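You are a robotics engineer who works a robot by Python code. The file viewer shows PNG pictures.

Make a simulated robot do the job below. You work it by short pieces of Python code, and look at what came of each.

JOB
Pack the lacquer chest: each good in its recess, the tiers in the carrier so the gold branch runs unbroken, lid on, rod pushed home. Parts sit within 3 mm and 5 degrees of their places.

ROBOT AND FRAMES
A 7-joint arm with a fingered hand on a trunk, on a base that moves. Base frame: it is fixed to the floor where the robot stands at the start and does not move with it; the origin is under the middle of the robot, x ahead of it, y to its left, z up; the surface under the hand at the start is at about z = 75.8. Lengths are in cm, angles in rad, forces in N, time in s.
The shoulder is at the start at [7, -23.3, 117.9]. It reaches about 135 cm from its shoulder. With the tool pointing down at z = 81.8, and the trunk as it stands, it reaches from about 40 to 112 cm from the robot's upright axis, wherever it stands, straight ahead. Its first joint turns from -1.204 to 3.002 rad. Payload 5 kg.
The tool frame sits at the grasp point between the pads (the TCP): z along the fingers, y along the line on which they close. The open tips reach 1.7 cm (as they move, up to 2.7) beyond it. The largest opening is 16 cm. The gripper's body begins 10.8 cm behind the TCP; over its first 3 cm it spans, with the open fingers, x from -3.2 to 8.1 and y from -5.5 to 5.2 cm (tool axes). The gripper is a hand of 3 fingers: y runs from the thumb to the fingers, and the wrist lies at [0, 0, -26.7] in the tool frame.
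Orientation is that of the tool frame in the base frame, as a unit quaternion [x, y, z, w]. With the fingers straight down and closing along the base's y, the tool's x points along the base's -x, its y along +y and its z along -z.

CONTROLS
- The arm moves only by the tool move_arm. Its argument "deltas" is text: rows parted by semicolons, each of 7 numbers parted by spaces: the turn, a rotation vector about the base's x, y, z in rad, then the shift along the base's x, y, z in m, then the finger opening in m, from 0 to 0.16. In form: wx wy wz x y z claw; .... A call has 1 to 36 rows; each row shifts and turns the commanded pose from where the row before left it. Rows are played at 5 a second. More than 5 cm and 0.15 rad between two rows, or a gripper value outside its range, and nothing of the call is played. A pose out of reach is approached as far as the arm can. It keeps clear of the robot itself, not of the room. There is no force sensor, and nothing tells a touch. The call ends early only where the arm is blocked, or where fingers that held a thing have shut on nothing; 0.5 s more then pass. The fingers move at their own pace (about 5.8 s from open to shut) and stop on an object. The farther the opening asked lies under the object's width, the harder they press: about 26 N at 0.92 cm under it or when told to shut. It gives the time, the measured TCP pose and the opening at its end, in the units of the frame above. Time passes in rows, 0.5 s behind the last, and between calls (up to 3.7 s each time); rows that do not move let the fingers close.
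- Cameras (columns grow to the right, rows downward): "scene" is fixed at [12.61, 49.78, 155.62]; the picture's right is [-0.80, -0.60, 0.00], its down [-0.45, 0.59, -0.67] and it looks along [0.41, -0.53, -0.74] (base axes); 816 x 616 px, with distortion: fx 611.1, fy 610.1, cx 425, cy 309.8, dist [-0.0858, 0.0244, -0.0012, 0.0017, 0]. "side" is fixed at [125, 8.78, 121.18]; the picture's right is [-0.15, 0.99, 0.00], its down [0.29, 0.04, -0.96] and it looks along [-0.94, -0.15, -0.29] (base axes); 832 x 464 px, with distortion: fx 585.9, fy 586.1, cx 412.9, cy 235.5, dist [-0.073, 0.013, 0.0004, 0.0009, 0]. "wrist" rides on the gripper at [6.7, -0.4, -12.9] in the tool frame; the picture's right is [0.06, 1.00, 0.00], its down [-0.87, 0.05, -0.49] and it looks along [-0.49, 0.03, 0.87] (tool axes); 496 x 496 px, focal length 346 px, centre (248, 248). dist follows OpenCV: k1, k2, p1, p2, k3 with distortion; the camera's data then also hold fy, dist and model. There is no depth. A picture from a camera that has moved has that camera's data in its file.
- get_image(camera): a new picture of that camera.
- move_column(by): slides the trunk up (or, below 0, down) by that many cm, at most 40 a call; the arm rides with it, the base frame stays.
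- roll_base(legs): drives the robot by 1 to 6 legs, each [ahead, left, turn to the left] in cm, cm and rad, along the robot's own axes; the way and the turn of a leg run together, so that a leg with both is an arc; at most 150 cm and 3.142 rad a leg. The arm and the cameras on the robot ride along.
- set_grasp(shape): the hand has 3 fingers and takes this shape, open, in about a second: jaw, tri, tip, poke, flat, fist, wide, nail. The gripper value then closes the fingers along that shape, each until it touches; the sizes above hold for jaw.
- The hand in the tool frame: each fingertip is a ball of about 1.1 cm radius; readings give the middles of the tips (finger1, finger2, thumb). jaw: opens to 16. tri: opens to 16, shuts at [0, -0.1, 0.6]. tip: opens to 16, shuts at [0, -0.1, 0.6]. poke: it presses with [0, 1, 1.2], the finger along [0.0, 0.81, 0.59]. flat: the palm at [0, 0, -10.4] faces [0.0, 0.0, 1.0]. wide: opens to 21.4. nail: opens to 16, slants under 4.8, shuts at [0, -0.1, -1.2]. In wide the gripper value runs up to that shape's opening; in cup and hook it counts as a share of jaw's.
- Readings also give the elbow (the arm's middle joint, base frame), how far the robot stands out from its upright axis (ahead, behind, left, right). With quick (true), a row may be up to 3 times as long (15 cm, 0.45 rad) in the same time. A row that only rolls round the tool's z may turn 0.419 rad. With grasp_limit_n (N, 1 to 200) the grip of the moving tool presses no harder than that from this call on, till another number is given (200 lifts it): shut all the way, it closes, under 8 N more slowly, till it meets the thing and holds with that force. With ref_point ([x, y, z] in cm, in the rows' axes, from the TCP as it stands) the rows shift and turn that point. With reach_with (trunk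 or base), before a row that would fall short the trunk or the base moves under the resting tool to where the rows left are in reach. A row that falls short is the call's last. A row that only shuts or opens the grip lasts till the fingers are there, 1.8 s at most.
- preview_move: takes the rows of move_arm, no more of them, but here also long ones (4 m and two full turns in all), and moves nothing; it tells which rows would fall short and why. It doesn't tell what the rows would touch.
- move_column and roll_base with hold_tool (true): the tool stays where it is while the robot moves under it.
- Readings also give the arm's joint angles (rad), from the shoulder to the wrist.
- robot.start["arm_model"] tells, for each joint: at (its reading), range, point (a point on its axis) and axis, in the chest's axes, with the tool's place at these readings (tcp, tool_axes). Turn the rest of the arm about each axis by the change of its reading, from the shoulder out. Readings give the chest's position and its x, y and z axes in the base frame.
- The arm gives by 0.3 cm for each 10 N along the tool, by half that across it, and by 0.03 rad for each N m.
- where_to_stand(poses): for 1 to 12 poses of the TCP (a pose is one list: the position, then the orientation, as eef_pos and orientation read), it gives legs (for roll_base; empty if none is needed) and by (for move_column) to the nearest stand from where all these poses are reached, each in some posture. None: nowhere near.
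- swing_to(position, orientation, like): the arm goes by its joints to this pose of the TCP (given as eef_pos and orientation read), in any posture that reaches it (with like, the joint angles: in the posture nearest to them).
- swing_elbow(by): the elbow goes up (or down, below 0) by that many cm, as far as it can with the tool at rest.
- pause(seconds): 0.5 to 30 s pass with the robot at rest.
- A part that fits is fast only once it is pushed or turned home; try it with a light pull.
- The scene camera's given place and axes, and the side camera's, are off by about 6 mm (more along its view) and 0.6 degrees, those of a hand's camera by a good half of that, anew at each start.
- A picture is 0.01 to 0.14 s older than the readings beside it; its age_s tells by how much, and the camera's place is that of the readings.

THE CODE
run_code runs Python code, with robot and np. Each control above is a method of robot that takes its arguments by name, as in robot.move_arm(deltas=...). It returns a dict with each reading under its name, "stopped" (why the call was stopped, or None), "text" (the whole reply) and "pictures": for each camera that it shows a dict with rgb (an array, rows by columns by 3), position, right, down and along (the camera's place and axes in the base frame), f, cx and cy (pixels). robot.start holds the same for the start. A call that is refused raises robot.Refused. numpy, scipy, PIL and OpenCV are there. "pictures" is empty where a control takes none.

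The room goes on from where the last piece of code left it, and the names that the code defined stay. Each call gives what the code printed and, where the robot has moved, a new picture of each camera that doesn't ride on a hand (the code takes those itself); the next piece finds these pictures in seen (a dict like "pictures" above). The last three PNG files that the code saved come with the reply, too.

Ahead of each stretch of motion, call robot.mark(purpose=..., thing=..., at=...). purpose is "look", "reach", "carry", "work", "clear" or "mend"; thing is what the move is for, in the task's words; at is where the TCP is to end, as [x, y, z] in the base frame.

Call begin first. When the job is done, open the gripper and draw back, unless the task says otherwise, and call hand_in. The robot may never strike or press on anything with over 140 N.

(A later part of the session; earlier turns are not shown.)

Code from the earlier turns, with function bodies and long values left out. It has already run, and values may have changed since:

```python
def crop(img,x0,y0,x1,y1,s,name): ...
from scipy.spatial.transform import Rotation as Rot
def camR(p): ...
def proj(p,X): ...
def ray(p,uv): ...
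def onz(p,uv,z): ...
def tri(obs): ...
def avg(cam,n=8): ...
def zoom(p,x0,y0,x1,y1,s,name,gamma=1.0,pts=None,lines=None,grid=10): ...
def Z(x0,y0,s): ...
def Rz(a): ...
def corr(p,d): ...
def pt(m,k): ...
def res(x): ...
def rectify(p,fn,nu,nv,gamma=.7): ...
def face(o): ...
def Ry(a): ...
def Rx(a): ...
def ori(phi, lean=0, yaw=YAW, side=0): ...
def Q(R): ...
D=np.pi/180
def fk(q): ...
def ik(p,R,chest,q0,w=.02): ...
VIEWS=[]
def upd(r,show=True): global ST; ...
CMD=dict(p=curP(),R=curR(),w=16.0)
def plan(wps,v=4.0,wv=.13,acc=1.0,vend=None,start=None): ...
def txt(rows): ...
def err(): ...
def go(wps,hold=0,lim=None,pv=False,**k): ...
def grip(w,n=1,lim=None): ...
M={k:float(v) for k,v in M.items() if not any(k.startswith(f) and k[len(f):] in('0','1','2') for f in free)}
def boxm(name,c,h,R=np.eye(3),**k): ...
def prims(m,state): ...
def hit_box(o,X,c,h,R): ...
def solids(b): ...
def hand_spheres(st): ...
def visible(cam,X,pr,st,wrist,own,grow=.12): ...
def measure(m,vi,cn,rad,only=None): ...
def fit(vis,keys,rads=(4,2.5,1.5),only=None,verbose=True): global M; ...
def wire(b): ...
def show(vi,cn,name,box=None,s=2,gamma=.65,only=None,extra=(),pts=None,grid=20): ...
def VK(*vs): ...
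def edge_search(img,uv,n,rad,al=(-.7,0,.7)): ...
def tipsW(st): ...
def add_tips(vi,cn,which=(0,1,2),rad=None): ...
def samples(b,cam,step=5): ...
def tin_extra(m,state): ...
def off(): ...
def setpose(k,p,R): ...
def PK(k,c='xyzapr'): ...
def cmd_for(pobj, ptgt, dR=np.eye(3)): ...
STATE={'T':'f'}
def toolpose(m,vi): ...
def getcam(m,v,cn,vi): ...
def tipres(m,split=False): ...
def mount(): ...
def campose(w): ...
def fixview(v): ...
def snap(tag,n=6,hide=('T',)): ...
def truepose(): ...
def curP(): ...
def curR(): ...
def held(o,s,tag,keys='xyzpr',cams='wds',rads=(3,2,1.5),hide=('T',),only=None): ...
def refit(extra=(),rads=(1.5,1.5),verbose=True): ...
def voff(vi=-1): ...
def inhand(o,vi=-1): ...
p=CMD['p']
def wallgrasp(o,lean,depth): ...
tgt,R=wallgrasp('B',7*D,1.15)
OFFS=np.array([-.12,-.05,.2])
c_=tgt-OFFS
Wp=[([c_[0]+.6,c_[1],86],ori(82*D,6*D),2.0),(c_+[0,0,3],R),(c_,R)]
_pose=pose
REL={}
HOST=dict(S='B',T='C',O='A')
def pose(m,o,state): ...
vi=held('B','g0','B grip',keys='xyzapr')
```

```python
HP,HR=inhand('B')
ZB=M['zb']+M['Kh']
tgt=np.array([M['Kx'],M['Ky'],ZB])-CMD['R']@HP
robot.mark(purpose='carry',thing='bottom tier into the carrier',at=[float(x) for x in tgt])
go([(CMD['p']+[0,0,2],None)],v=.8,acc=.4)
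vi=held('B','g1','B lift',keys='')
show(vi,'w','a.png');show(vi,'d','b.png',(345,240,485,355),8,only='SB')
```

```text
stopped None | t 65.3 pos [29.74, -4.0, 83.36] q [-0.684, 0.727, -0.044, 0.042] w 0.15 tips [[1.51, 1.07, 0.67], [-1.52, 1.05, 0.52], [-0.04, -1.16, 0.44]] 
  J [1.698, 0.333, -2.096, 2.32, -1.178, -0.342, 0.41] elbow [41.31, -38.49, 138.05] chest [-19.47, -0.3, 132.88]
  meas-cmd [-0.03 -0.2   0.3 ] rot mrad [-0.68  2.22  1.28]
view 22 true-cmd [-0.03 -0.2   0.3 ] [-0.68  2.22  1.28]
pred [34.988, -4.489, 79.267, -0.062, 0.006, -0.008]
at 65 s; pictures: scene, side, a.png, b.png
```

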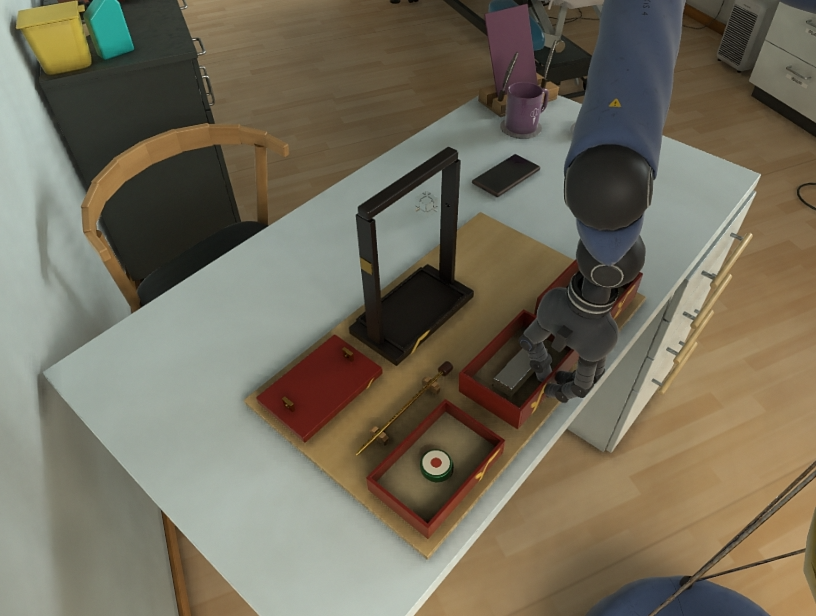

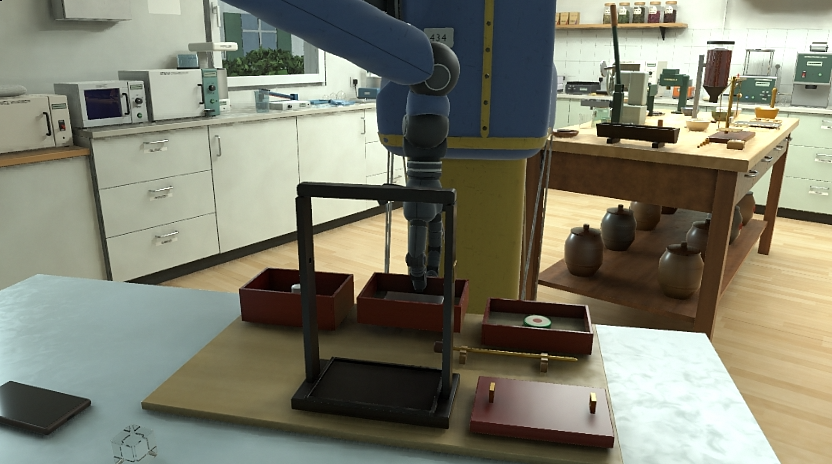

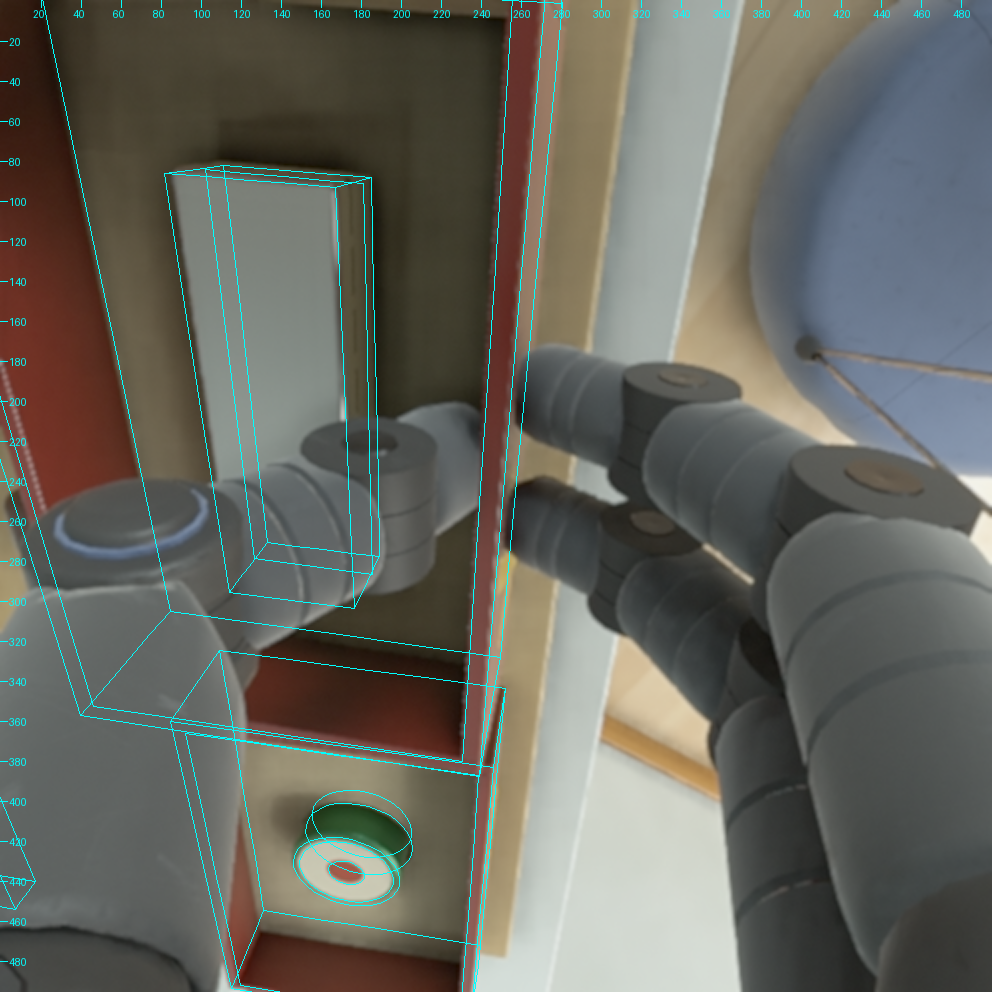

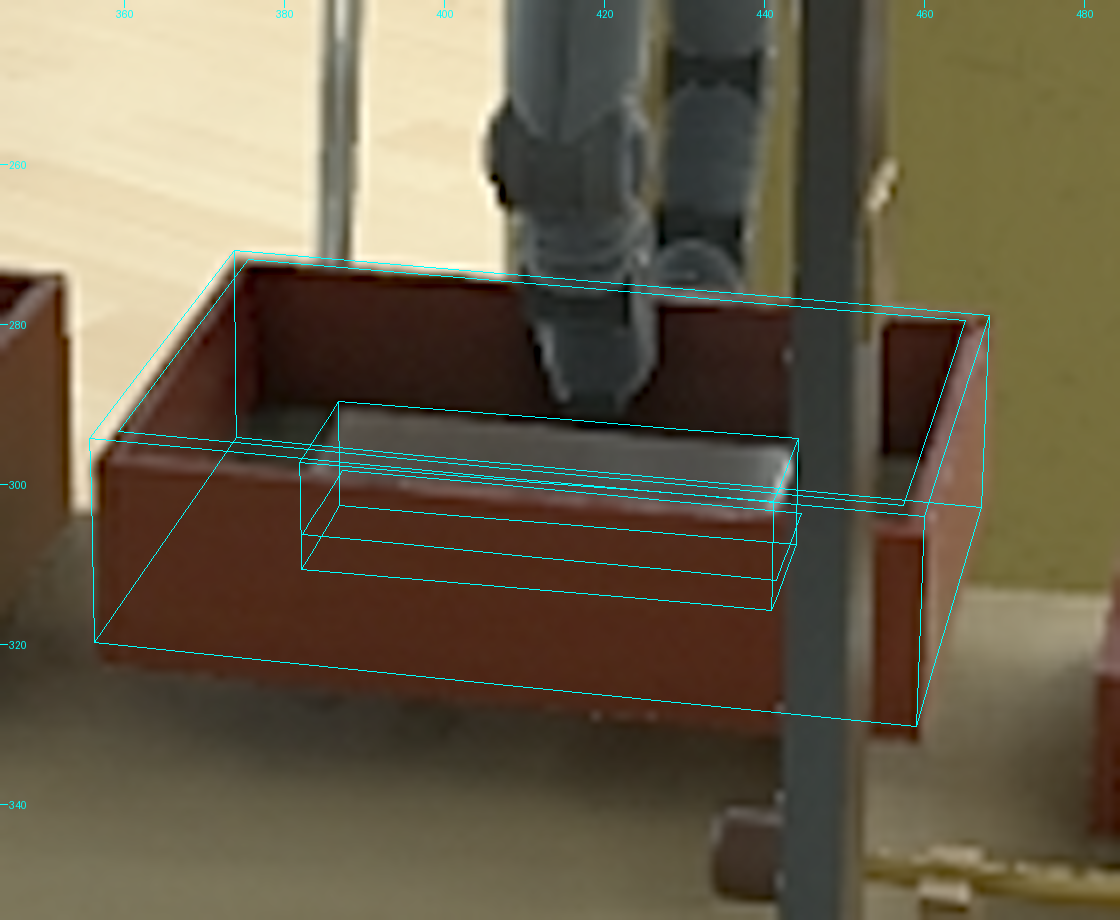

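```python
fit([(vi,c) for c in 'wds'],PK('B_g1')+VK(vi),rads=(3,2,1.5)); HP,HR=inhand('B'); print(HP,voff())
def KP(x,y,z): return Rz(M['Ka'])@[x,y,0]+[M['Kx'],M['Ky'],z]
def roff(vi=-1):
    vi%=len(VIEWS); return toolpose(M,vi)[1]@VIEWS[vi]['cmd']['R'].T
def wp(po,Ro=None,o=None):
    Ro=Rz(M['Ka']) if Ro is None else Ro; Rt=Ro@HR.T
    return (np.array(po)-Rt@HP-(voff() if o is None else o), roff().T@Rt)
pB=pose(M,'B',STATE)[1]
go([wp(pB+[1.2,-.1,1.9]),wp(KP(-12,0,81.2)),wp(KP(-7.6,0,81))],v=2.5,acc=.6)
vi=held('B','g2','B front',keys='xyzapr')
def inK(o,vi=-1):
    Ro,po=pose(M,o,VIEWS[vi]['state']); Rk=Rz(M['Ka']); l=Rk.T@(po-[M['Kx'],M['Ky'],0]); e=Rot.from_matrix(Rk.T@Ro).as_rotvec()
    print(o,'in carrier frame',np.round(l,3).tolist(),'rot mrad',1000*e); return l,e
inK('B'); print(voff(),inhand('B')[0])
show(vi,'w','a.png');show(vi,'d','b.png',(285,270,485,430),6,only='KB');show(vi,'s','c.png',(340,230,520,390),6,only='KB')
```

```text
[(22, 'w', 215, 0.37), (22, 'd', 592, 0.23), (22, 's', 512, 0.1)]
B_g1x 34.885(0.017), B_g1y -4.393(0.015), B_g1z 78.994(0.017), B_g1a -0.059(0.002), B_g1p 0.041(0.003), B_g1r -0.005(0.002)
[ 0.03 -4.52  4.92] [-0.   -0.13  0.21]
stopped None | t 68.0 pos [44.44, -5.44, 85.21] q [-0.684, 0.725, -0.059, 0.056] w 0.15 tips [[1.51, 1.07, 0.67], [-1.52, 1.05, 0.52], [-0.04, -1.16, 0.44]] 
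  J [1.745, 0.412, -2.082, 2.08, -1.126, -0.234, 0.106] elbow [39.39, -42.53, 140.22] chest [-19.35, -0.37, 132.95]
  meas-cmd [-0.02 -0.15  0.31] rot mrad [-2.25 -0.43  1.13]
view 23 true-cmd [-0.02 -0.15  0.31] [-2.25 -0.43  1.13]
pred [49.813, -5.746, 81.126, -0.061, -0.004, -0.006]
[(23, 'w', 184, 0.38), (23, 'd', 562, 0.23), (23, 's', 579, 0.11)]
B_g2x 49.739(0.018), B_g2y -5.732(0.017), B_g2z 80.852(0.015), B_g2a -0.059(0.002), B_g2p 0.012(0.003), B_g2r -0.007(0.002)
B in carrier frame [-7.676, -0.057, 80.852] rot mrad [-7.22 11.59 -1.64]
[-0.06 -0.16  0.2 ] [ 0.02 -4.48  5.05]
at 68 s; pictures: scene, side, a.png, b.png, c.png
```

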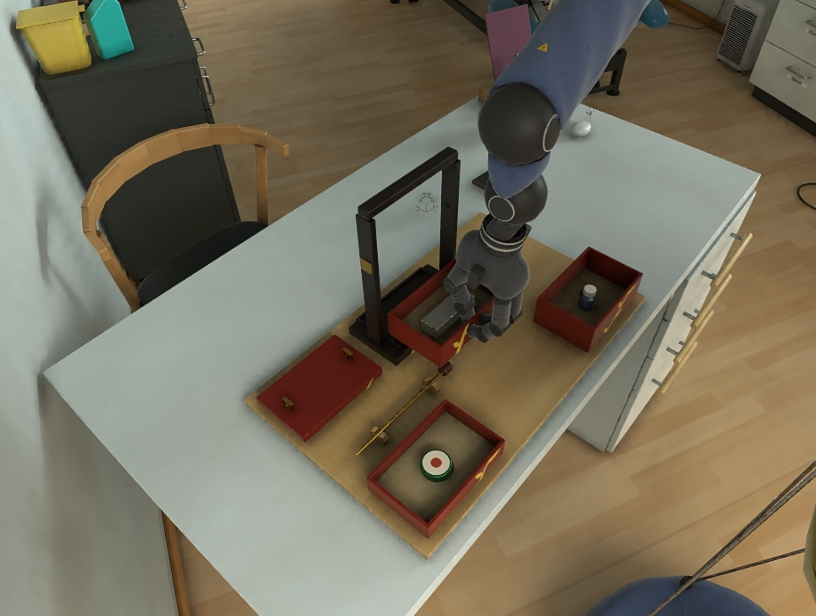

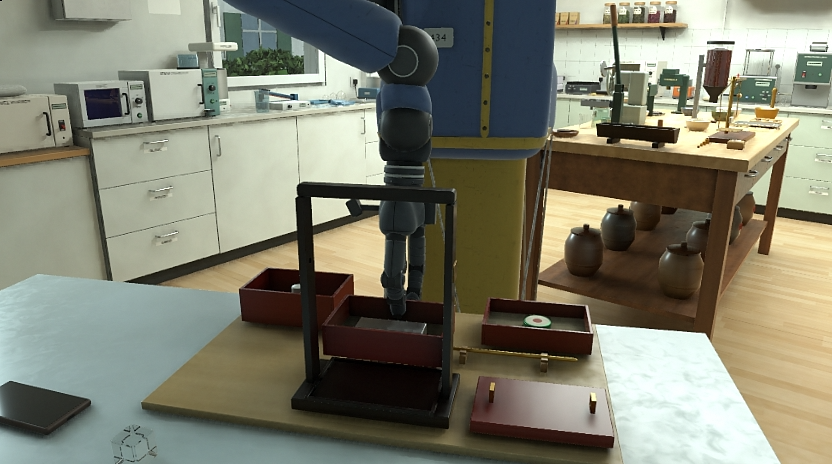

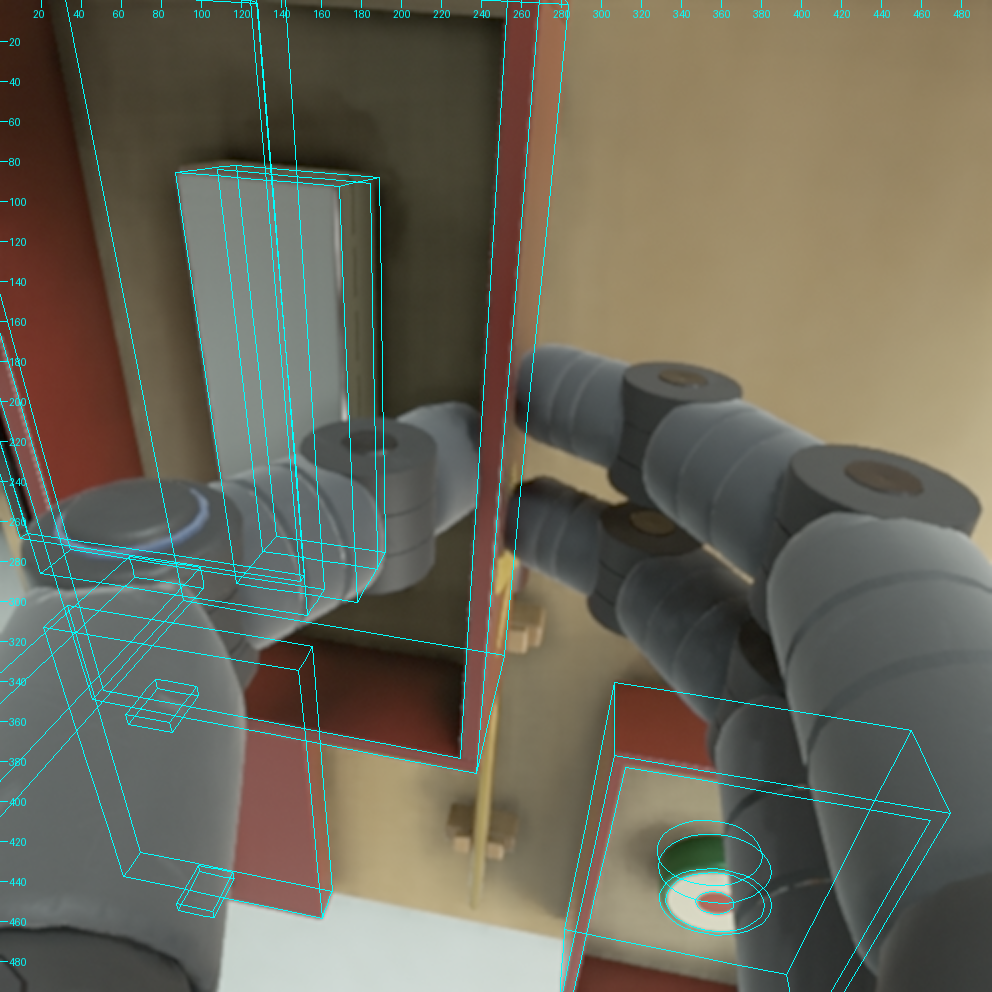

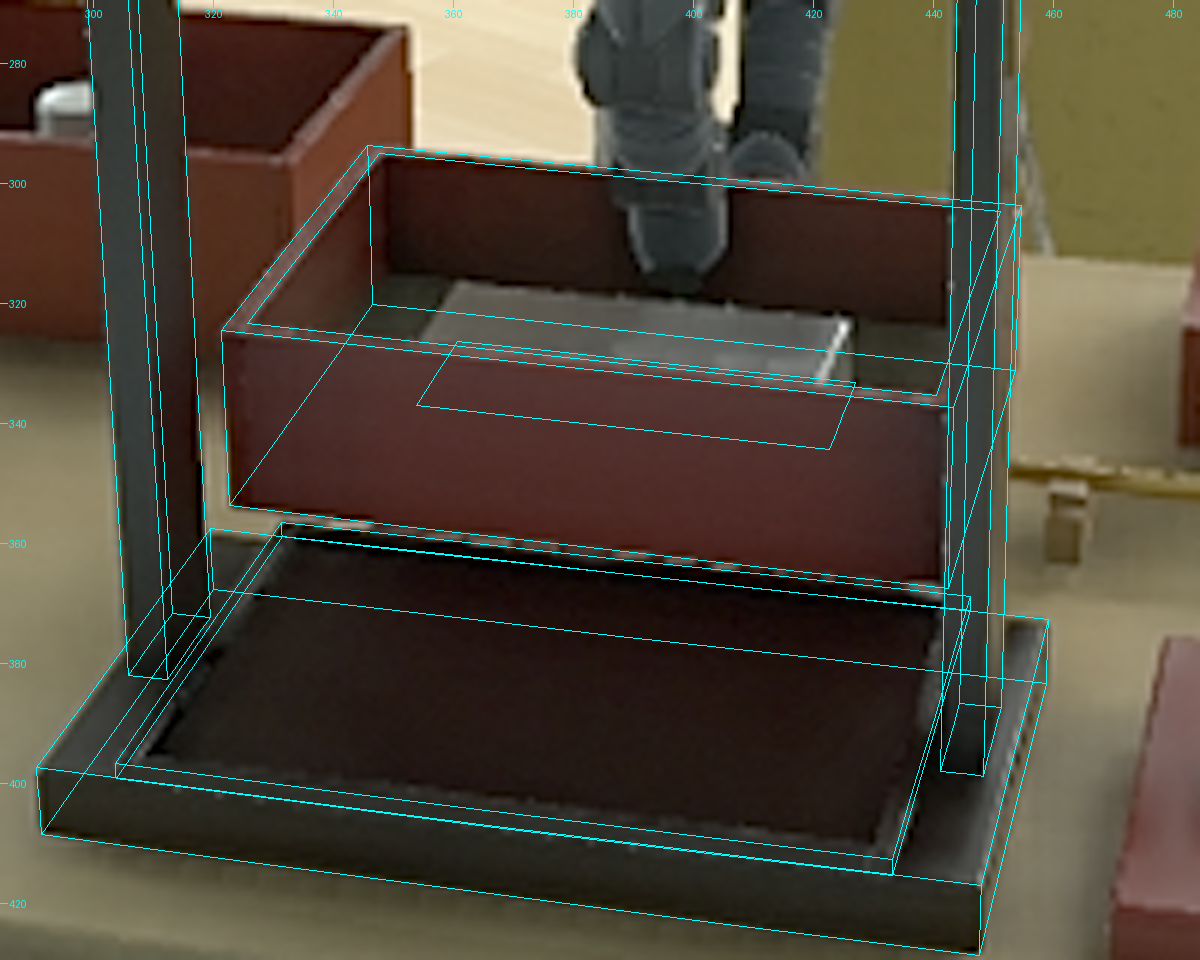

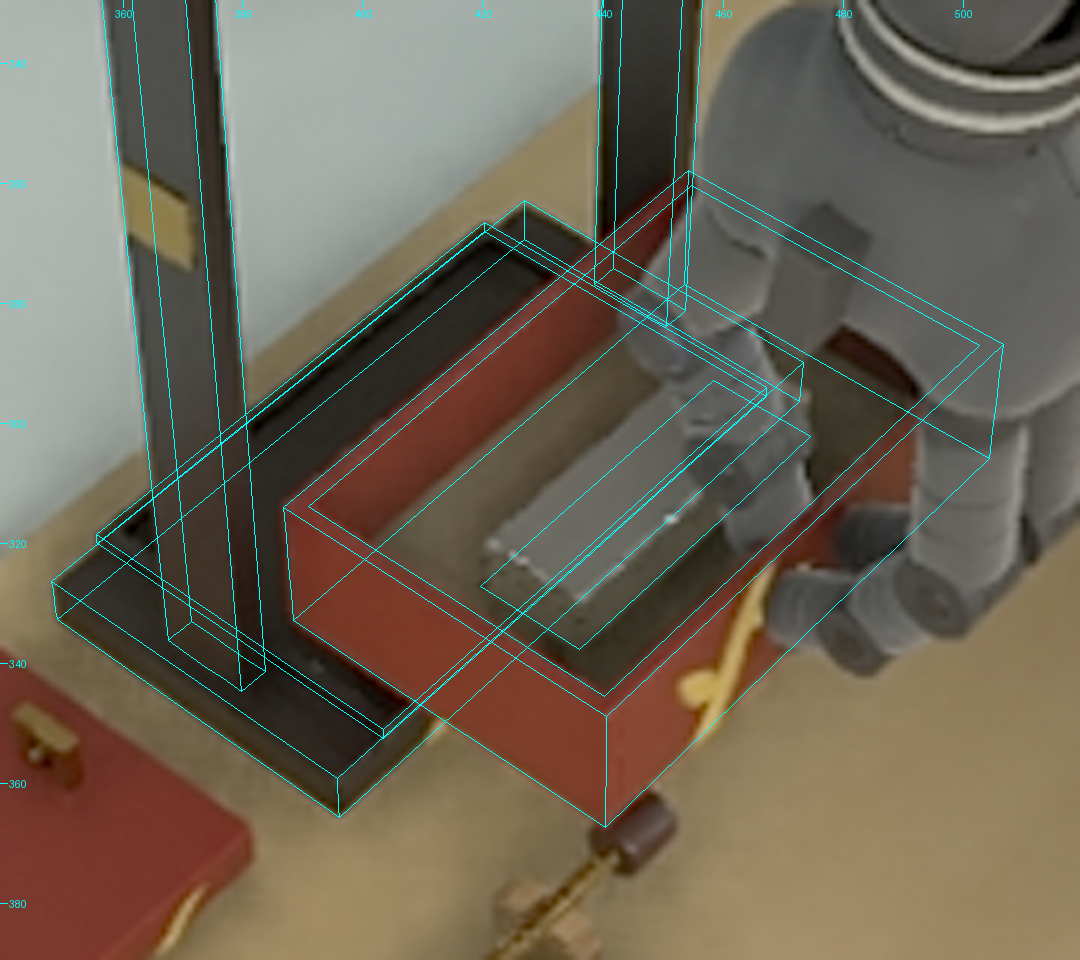

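```python
HP,HR=inhand('B'); Rl=Rz(M['Ka'])@Ry(-.008)
go([wp(KP(-5,0,80.8),Rl),wp(KP(-.8,0,80.1),Rl),wp(KP(0,0,79.55),Rl)],v=1.6,acc=.5)
vi=held('B','g3','B above',keys='xyzapr'); inK('B'); print(voff(),inhand('B')[0])
show(vi,'w','a.png');show(vi,'d','b.png',(285,290,485,440),6,only='KB');show(vi,'s','c.png',(340,230,500,380),7,only='KB')
```

```text
stopped None | t 70.1 pos [51.97, -5.86, 83.79] q [-0.682, 0.725, -0.062, 0.066] w 0.15 tips [[1.51, 1.07, 0.67], [-1.52, 1.05, 0.52], [-0.04, -1.16, 0.44]] 
  J [1.724, 0.417, -2.087, 1.922, -1.079, -0.206, -0.045] elbow [39.34, -43.09, 139.25] chest [-19.32, -0.4, 132.96]
  meas-cmd [-0.17 -0.12  0.15] rot mrad [ 2.35  0.47 -0.  ]
view 24 true-cmd [-0.17 -0.12  0.15] [ 2.35  0.47 -0.  ]
pred [57.306, -6.079, 79.515, -0.061, -0.011, 0.005]
[(24, 'w', 169, 0.4), (24, 'd', 586, 0.23), (24, 's', 525, 0.12)]
B_g3x 57.354(0.017), B_g3y -6.147(0.014), B_g3z 79.586(0.014), B_g3a -0.060(0.002), B_g3p -0.005(0.003), B_g3r 0.004(0.002)
B in carrier frame [-0.049, -0.032, 79.586] rot mrad [ 4.43 -5.23 -2.62]
[-0.08 -0.19  0.16] [ 0.03 -4.45  4.99]
at 70 s; pictures: scene, side, a.png, b.png, c.png
```

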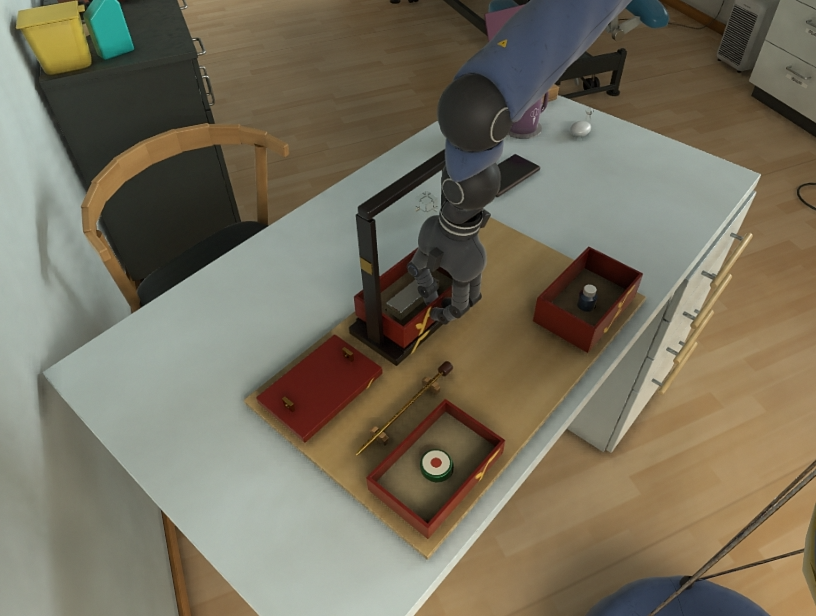

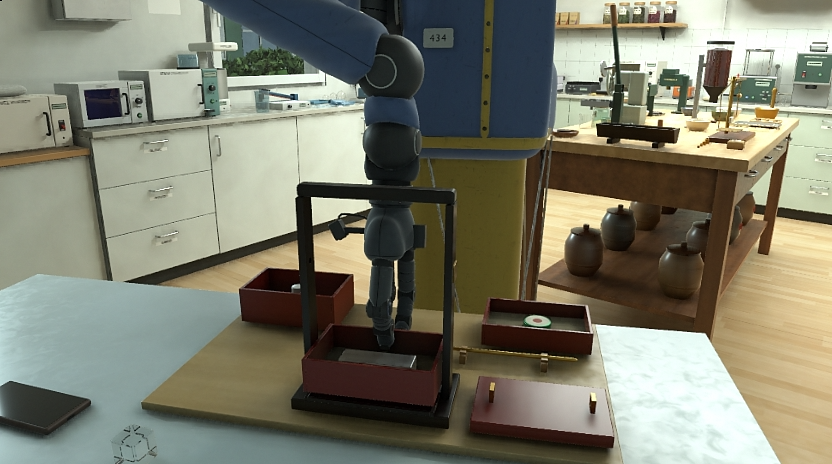

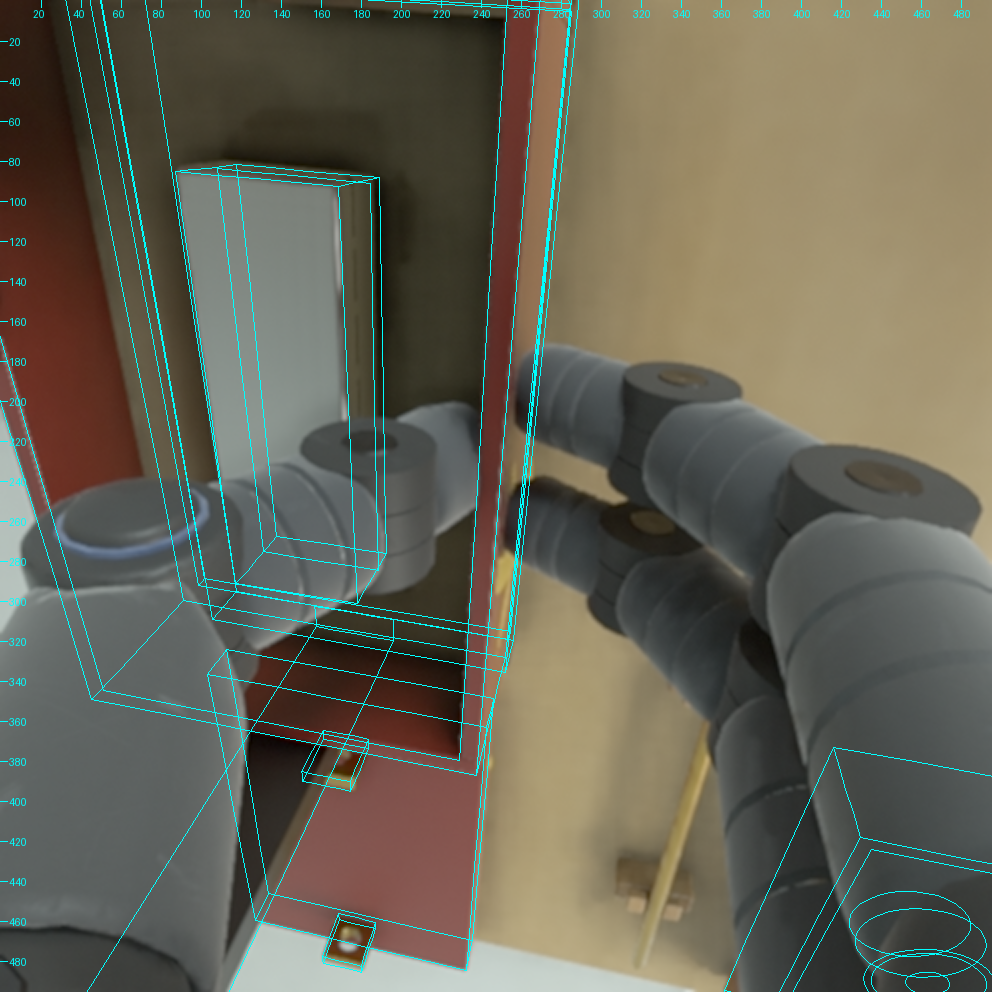

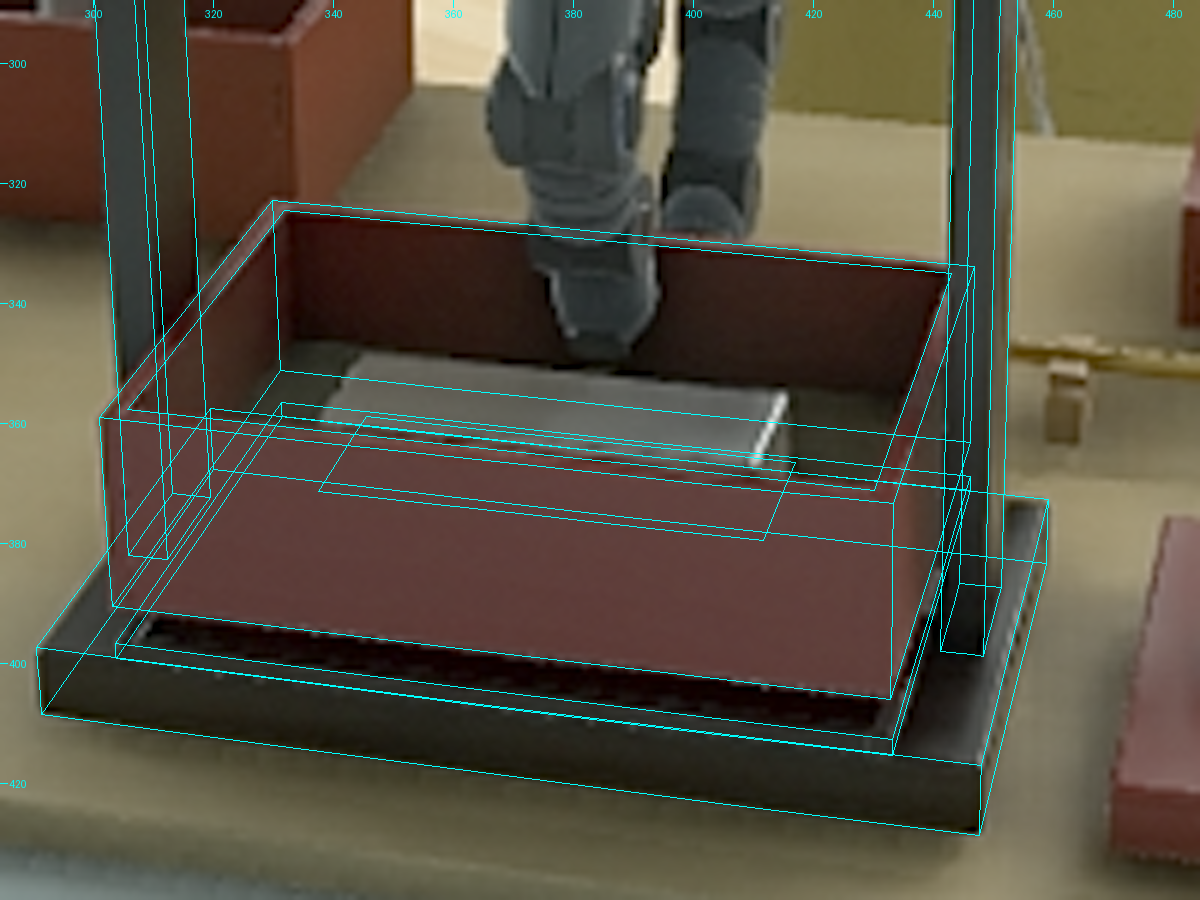

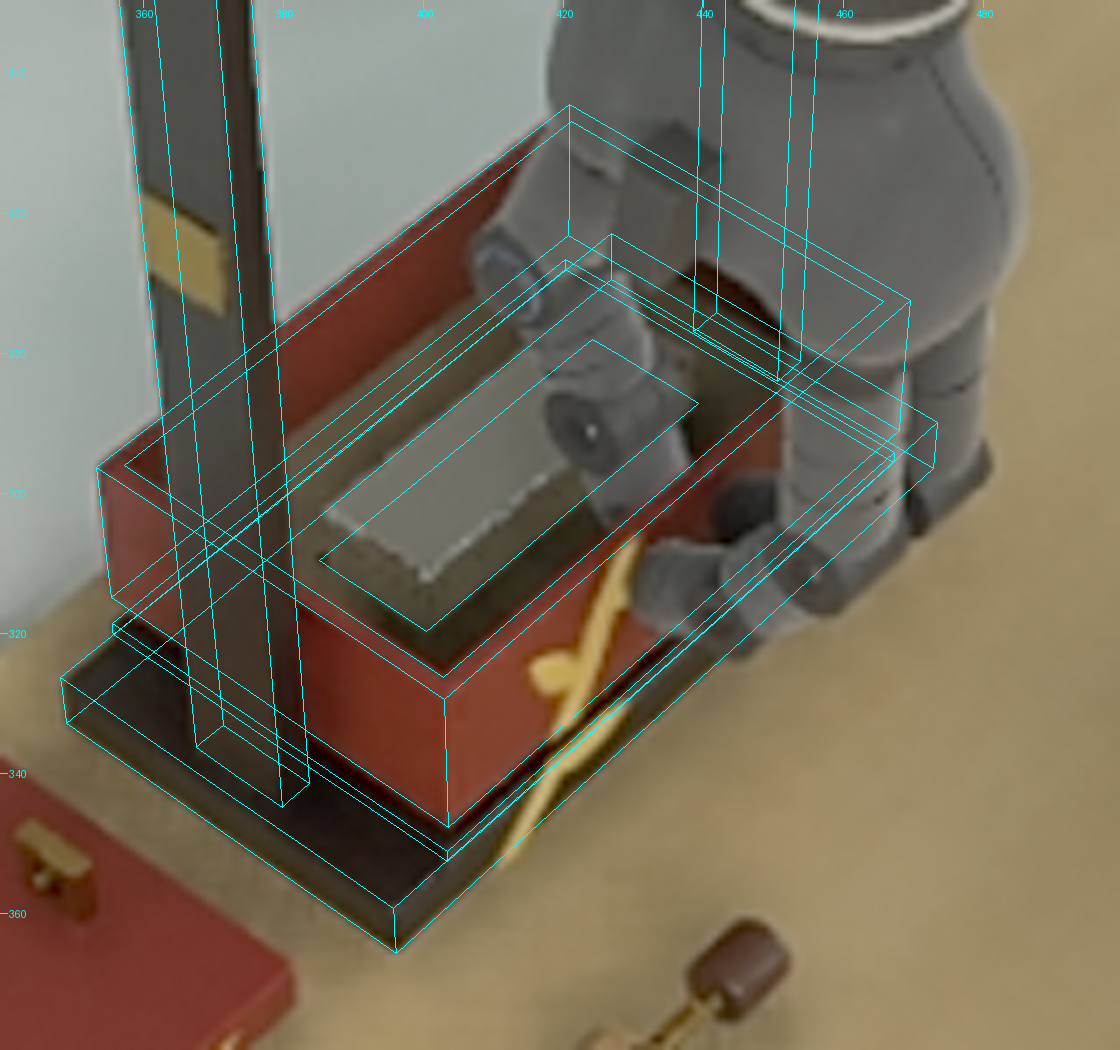

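```python
HP,HR=inhand('B'); p=CMD['p']
go([(p+[.03,.03,-.25],Rz(.002)@Rx(-.002)@CMD['R']),(p+[.03,.03,-.95],None)],v=.5,acc=.25)
vi=held('B','g4','B down',keys='xyzapr'); inK('B'); print(voff(),inhand('B')[0],ZB)
zoom(VIEWS[vi]['d'],285,290,485,440,6,'b.png',.5);zoom(VIEWS[vi]['s'],340,250,500,380,7,'c.png',.55)
```

```text
stopped None | t 71.1 pos [52.05, -5.65, 82.99] q [-0.682, 0.725, -0.062, 0.067] w 0.2 tips [[1.51, 1.07, 0.67], [-1.52, 1.05, 0.52], [-0.04, -1.16, 0.44]] 
  J [1.712, 0.414, -2.089, 1.913, -1.073, -0.215, -0.051] elbow [39.76, -42.91, 138.56] chest [-19.46, -0.46, 132.88]
  meas-cmd [-0.04 -0.06  0.34] rot mrad [ 3.74 -1.67 -1.87]
view 25 true-cmd [-0.04 -0.06  0.34] [ 3.74 -1.67 -1.87]
pred [57.431, -6.001, 78.821, -0.061, -0.007, 0.003]
[(25, 'w', 159, 0.45), (25, 'd', 595, 0.23), (25, 's', 525, 0.11)]
B_g4x 57.341(0.018), B_g4y -6.102(0.014), B_g4z 78.794(0.013), B_g4a -0.059(0.002), B_g4p -0.002(0.003), B_g4r -0.002(0.002)
B in carrier frame [-0.065, 0.012, 78.794] rot mrad [-2.33 -1.65 -0.78]
[-0.12 -0.16  0.34] [ 0.05 -4.43  5.02] 78.70950318348305
at 71 s; pictures: scene, side, b.png, c.png
```

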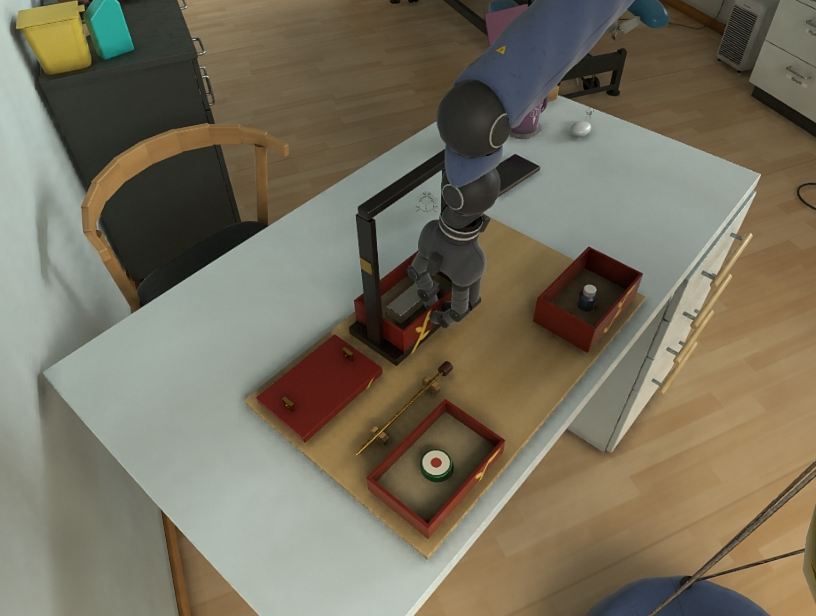

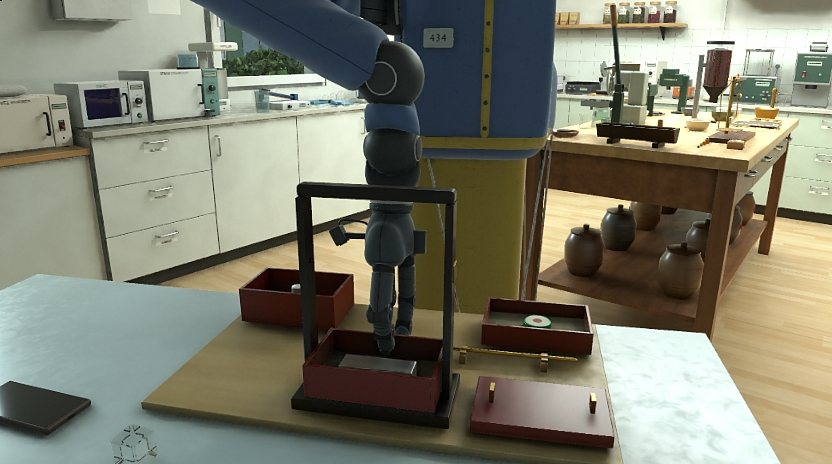

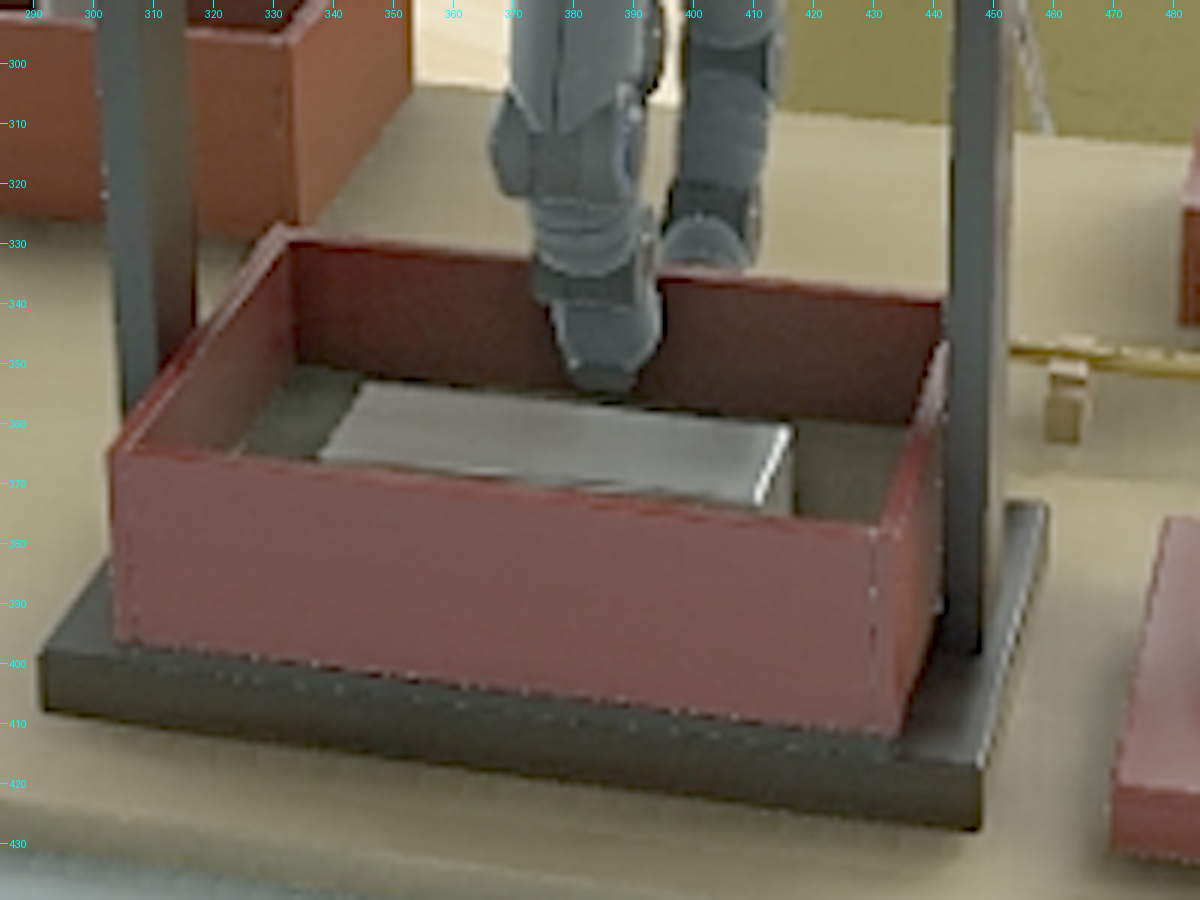

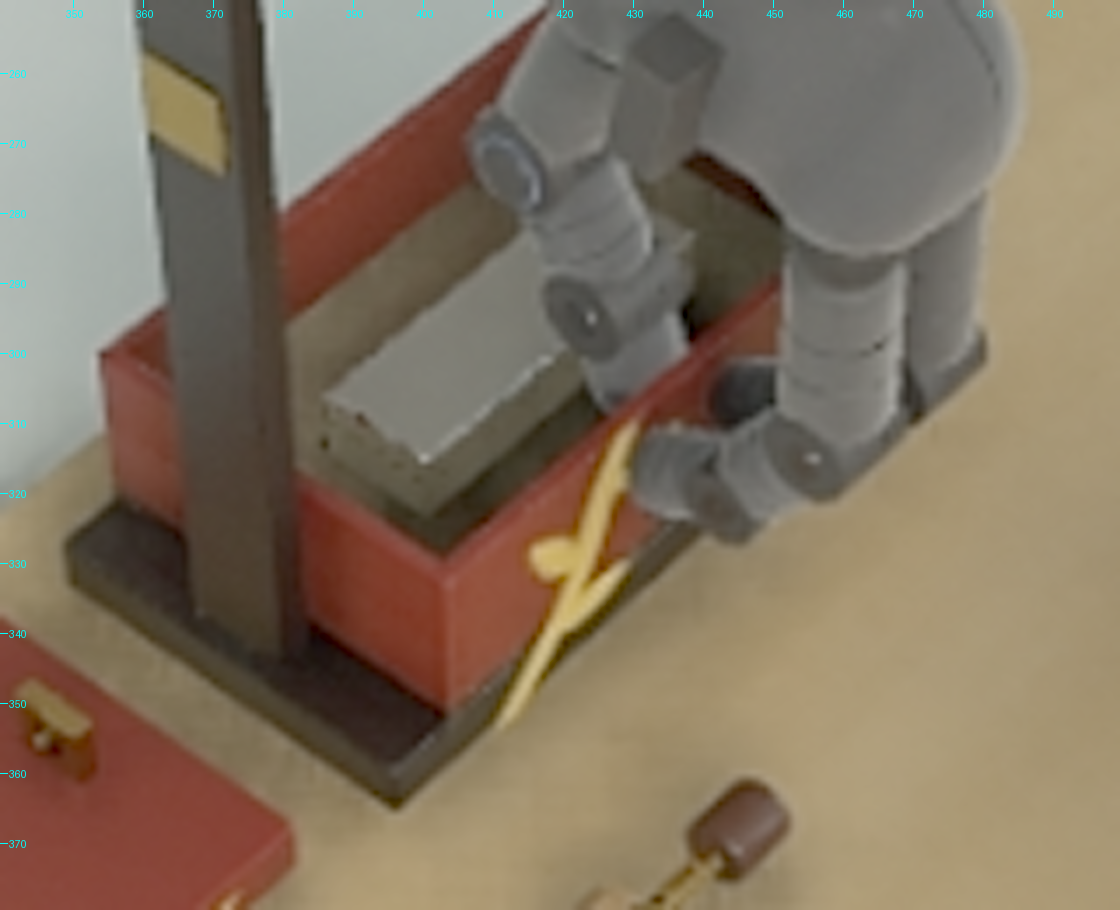

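```python
robot.mark(purpose='clear',thing='bottom tier',at=[51.7,-5.8,86.5])
grip(2.0)
tgt,R=wallgrasp('A',9*D,1.2); OFFS=np.array([-.15,.05,.22]); c_=tgt-OFFS; print(tgt); p=CMD['p']
Wp=[(p+[-.15,0,3.0],None),([47,-10,88.5],None),([34,-21.5,88.8],R),(c_+[0,0,3.2],R),(c_,R)]
go(Wp,pv=True,acc=.8,vend=.5)
robot.mark(purpose='reach',thing='middle tier (with the bottle)',at=[float(x) for x in tgt])
go(Wp,acc=.7,vend=.5)
STATE['B']='f'; setpose('B_f',*pose(M,'B',{'B':'g4'})[::-1])
STATE['A']='r1'; setpose('A_r1',*pose(M,'A',{})[::-1])
v=snap('A pre'); vi=len(VIEWS)-1; fit([(vi,c) for c in 'wds'],VK(vi)+PK('B_f')+PK('A_r1','xya'),rads=(3,2,1.5)); print(toolpose(M,vi)[0]-tgt, voff()); inK('B'); show(-1,'w','c.png')
```

```text
stopped None | t 72.3 pos [52.17, -5.88, 82.75] q [-0.682, 0.725, -0.064, 0.07] w 2.09 tips [[1.55, 2.01, 0.65], [-1.42, 2.2, 0.65], [0.04, -2.16, 0.51]] 
  J [1.71, 0.414, -2.091, 1.915, -1.072, -0.222, -0.051] elbow [39.61, -42.81, 138.41] chest [-19.43, -0.47, 132.86]
  meas-cmd [-0.07 -0.08  0.06] rot mrad [ 3.54 -5.74 -2.08]
[ 28.48 -24.93  82.74]
16 every row is in reach
fingertips at the last pose, as now bent (base frame): [[26.6, -26.4, 81.8], [26.7, -23.4, 81.8], [30.8, -25.2, 82.6]]
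stopped None | t 76.1 pos [28.46, -25.14, 82.7] q [-0.684, 0.725, -0.057, 0.053] w 2.12 tips [[1.55, 2.01, 0.65], [-1.42, 2.2, 0.65], [0.04, -2.16, 0.51]] 
  J [1.689, 0.852, -2.182, 2.449, -1.164, -0.501, -0.007] elbow [26.62, -63.18, 135.44] chest [-19.6, -0.58, 132.91]
  meas-cmd [-0.23 -0.22  0.09] rot mrad [-1.47 -1.12  3.45]
view 26 true-cmd [-0.23 -0.22  0.09] [-1.47 -1.12  3.45]
[(26, 'w', 106, 0.42), (26, 'd', 600, 0.24), (26, 's', 615, 0.11)]
B_fx 57.379(0.018), B_fy -6.097(0.014), B_fz 78.782(0.013), B_fa -0.058(0.003), B_fp -0.003(0.003), B_fr -0.000(0.002), A_r1x 33.743(0.013), A_r1y -25.252(0.014), A_r1a -0.059(0.002)
[-0.1  -0.05 -0.05] [-0.25  0.    0.17]
B in carrier frame [-0.027, 0.019, 78.782] rot mrad [-0.05 -2.7   0.27]
at 76 s; pictures: scene, side, c.png
```

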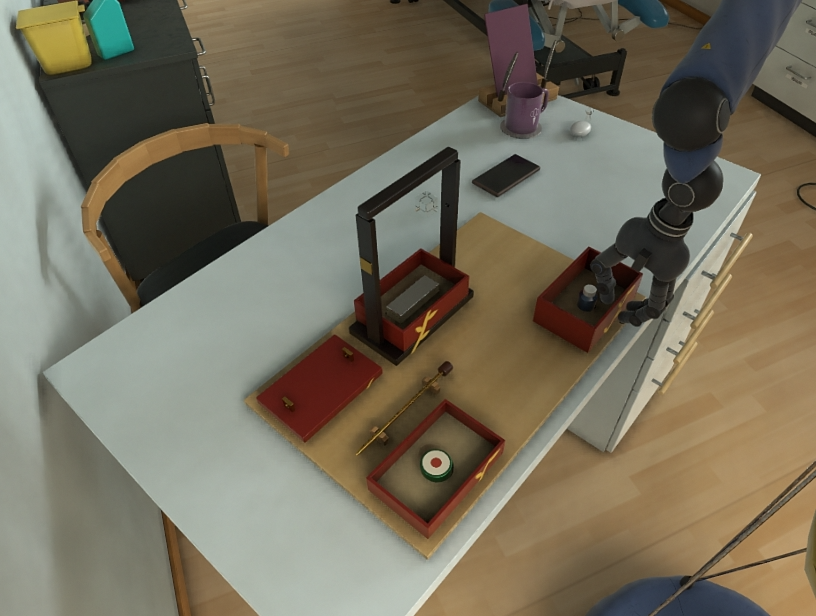

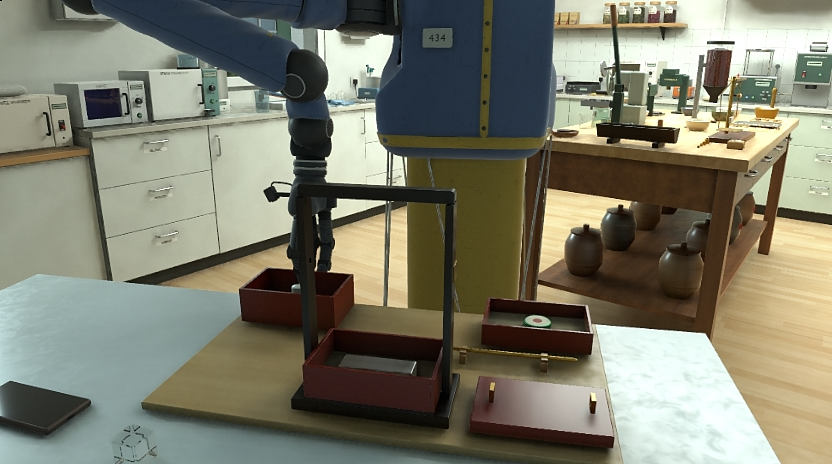

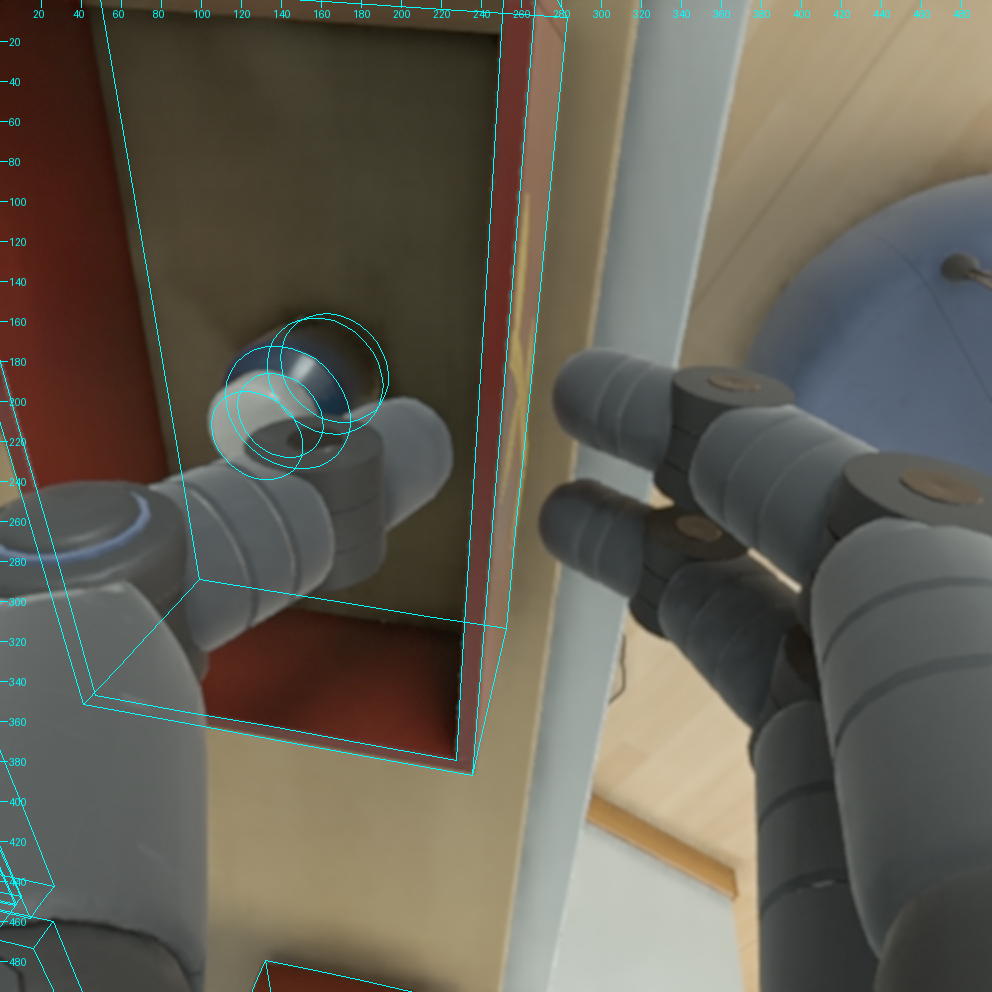

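```python
HP,HR=inhand('A'); ZA=M['B_fz']+M['hB']
grip(0,2)
Rl=Rz(M['Ka'])@Ry(-.035); pA=pose(M,'A',STATE)[1]; o=np.array([-.08,-.14,.0])
robot.mark(purpose='carry',thing='middle tier onto the bottom tier',at=[float(x) for x in wp(KP(0,0,ZA))[0]])
go([(CMD['p']+[0,0,2.5],None),wp([39,-16,84],Rl,o),wp(KP(-12,-1.5,85.6),Rl,o),wp(KP(-7.8,0,85.4),Rl,o)],v=3,acc=.5)
vi=held('A','g1','A front',keys='xyzapr',rads=(4,3,2,1.5)); inK('A'); print(voff(),inhand('A')[0])
show(vi,'w','a.png');show(vi,'d','b.png',(285,240,485,430),5,only='KA');show(vi,'s','c.png',(340,210,520,390),6,only='KA')
```

```text
stopped None | t 77.9 pos [28.46, -25.12, 82.65] q [-0.684, 0.725, -0.056, 0.052] w 0.27 tips [[1.44, 1.0, 0.67], [-1.52, 1.06, 0.6], [0.05, -1.15, 0.43]] 
  J [1.689, 0.852, -2.182, 2.449, -1.164, -0.497, -0.009] elbow [26.62, -63.18, 135.44] chest [-19.58, -0.58, 132.91]
  meas-cmd [-0.37 -0.24  0.07] rot mrad [-0.89  2.02  2.2 ]
stopped None | t 81.5 pos [44.01, -5.31, 91.06] q [-0.683, 0.724, -0.07, 0.066] w 0.24 tips [[1.44, 1.0, 0.67], [-1.52, 1.06, 0.6], [0.05, -1.15, 0.43]] 
  J [1.798, 0.438, -1.998, 2.145, -1.218, -0.195, 0.159] elbow [38.59, -44.17, 143.28] chest [-19.34, -0.48, 132.9]
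  meas-cmd [-0.11 -0.07  0.29] rot mrad [ 0.79  1.29 -0.48]
view 27 true-cmd [-0.11 -0.07  0.29] [ 0.79  1.29 -0.48]
pred [49.566, -5.608, 85.673, -0.061, -0.031, 0.002]
[(27, 'w', 170, 0.46), (27, 'd', 613, 0.24), (27, 's', 493, 0.12)]
A_g1x 49.560(0.018), A_g1y -5.637(0.017), A_g1z 85.598(0.013), A_g1a -0.056(0.002), A_g1p -0.016(0.002), A_g1r -0.003(0.002)
A in carrier frame [-7.859, 0.027, 85.598] rot mrad [ -2.91 -15.88   1.62]
[-0.04 -0.04  0.2 ] [ 0.05 -4.35  6.41]
at 82 s; pictures: scene, side, a.png, b.png, c.png
```

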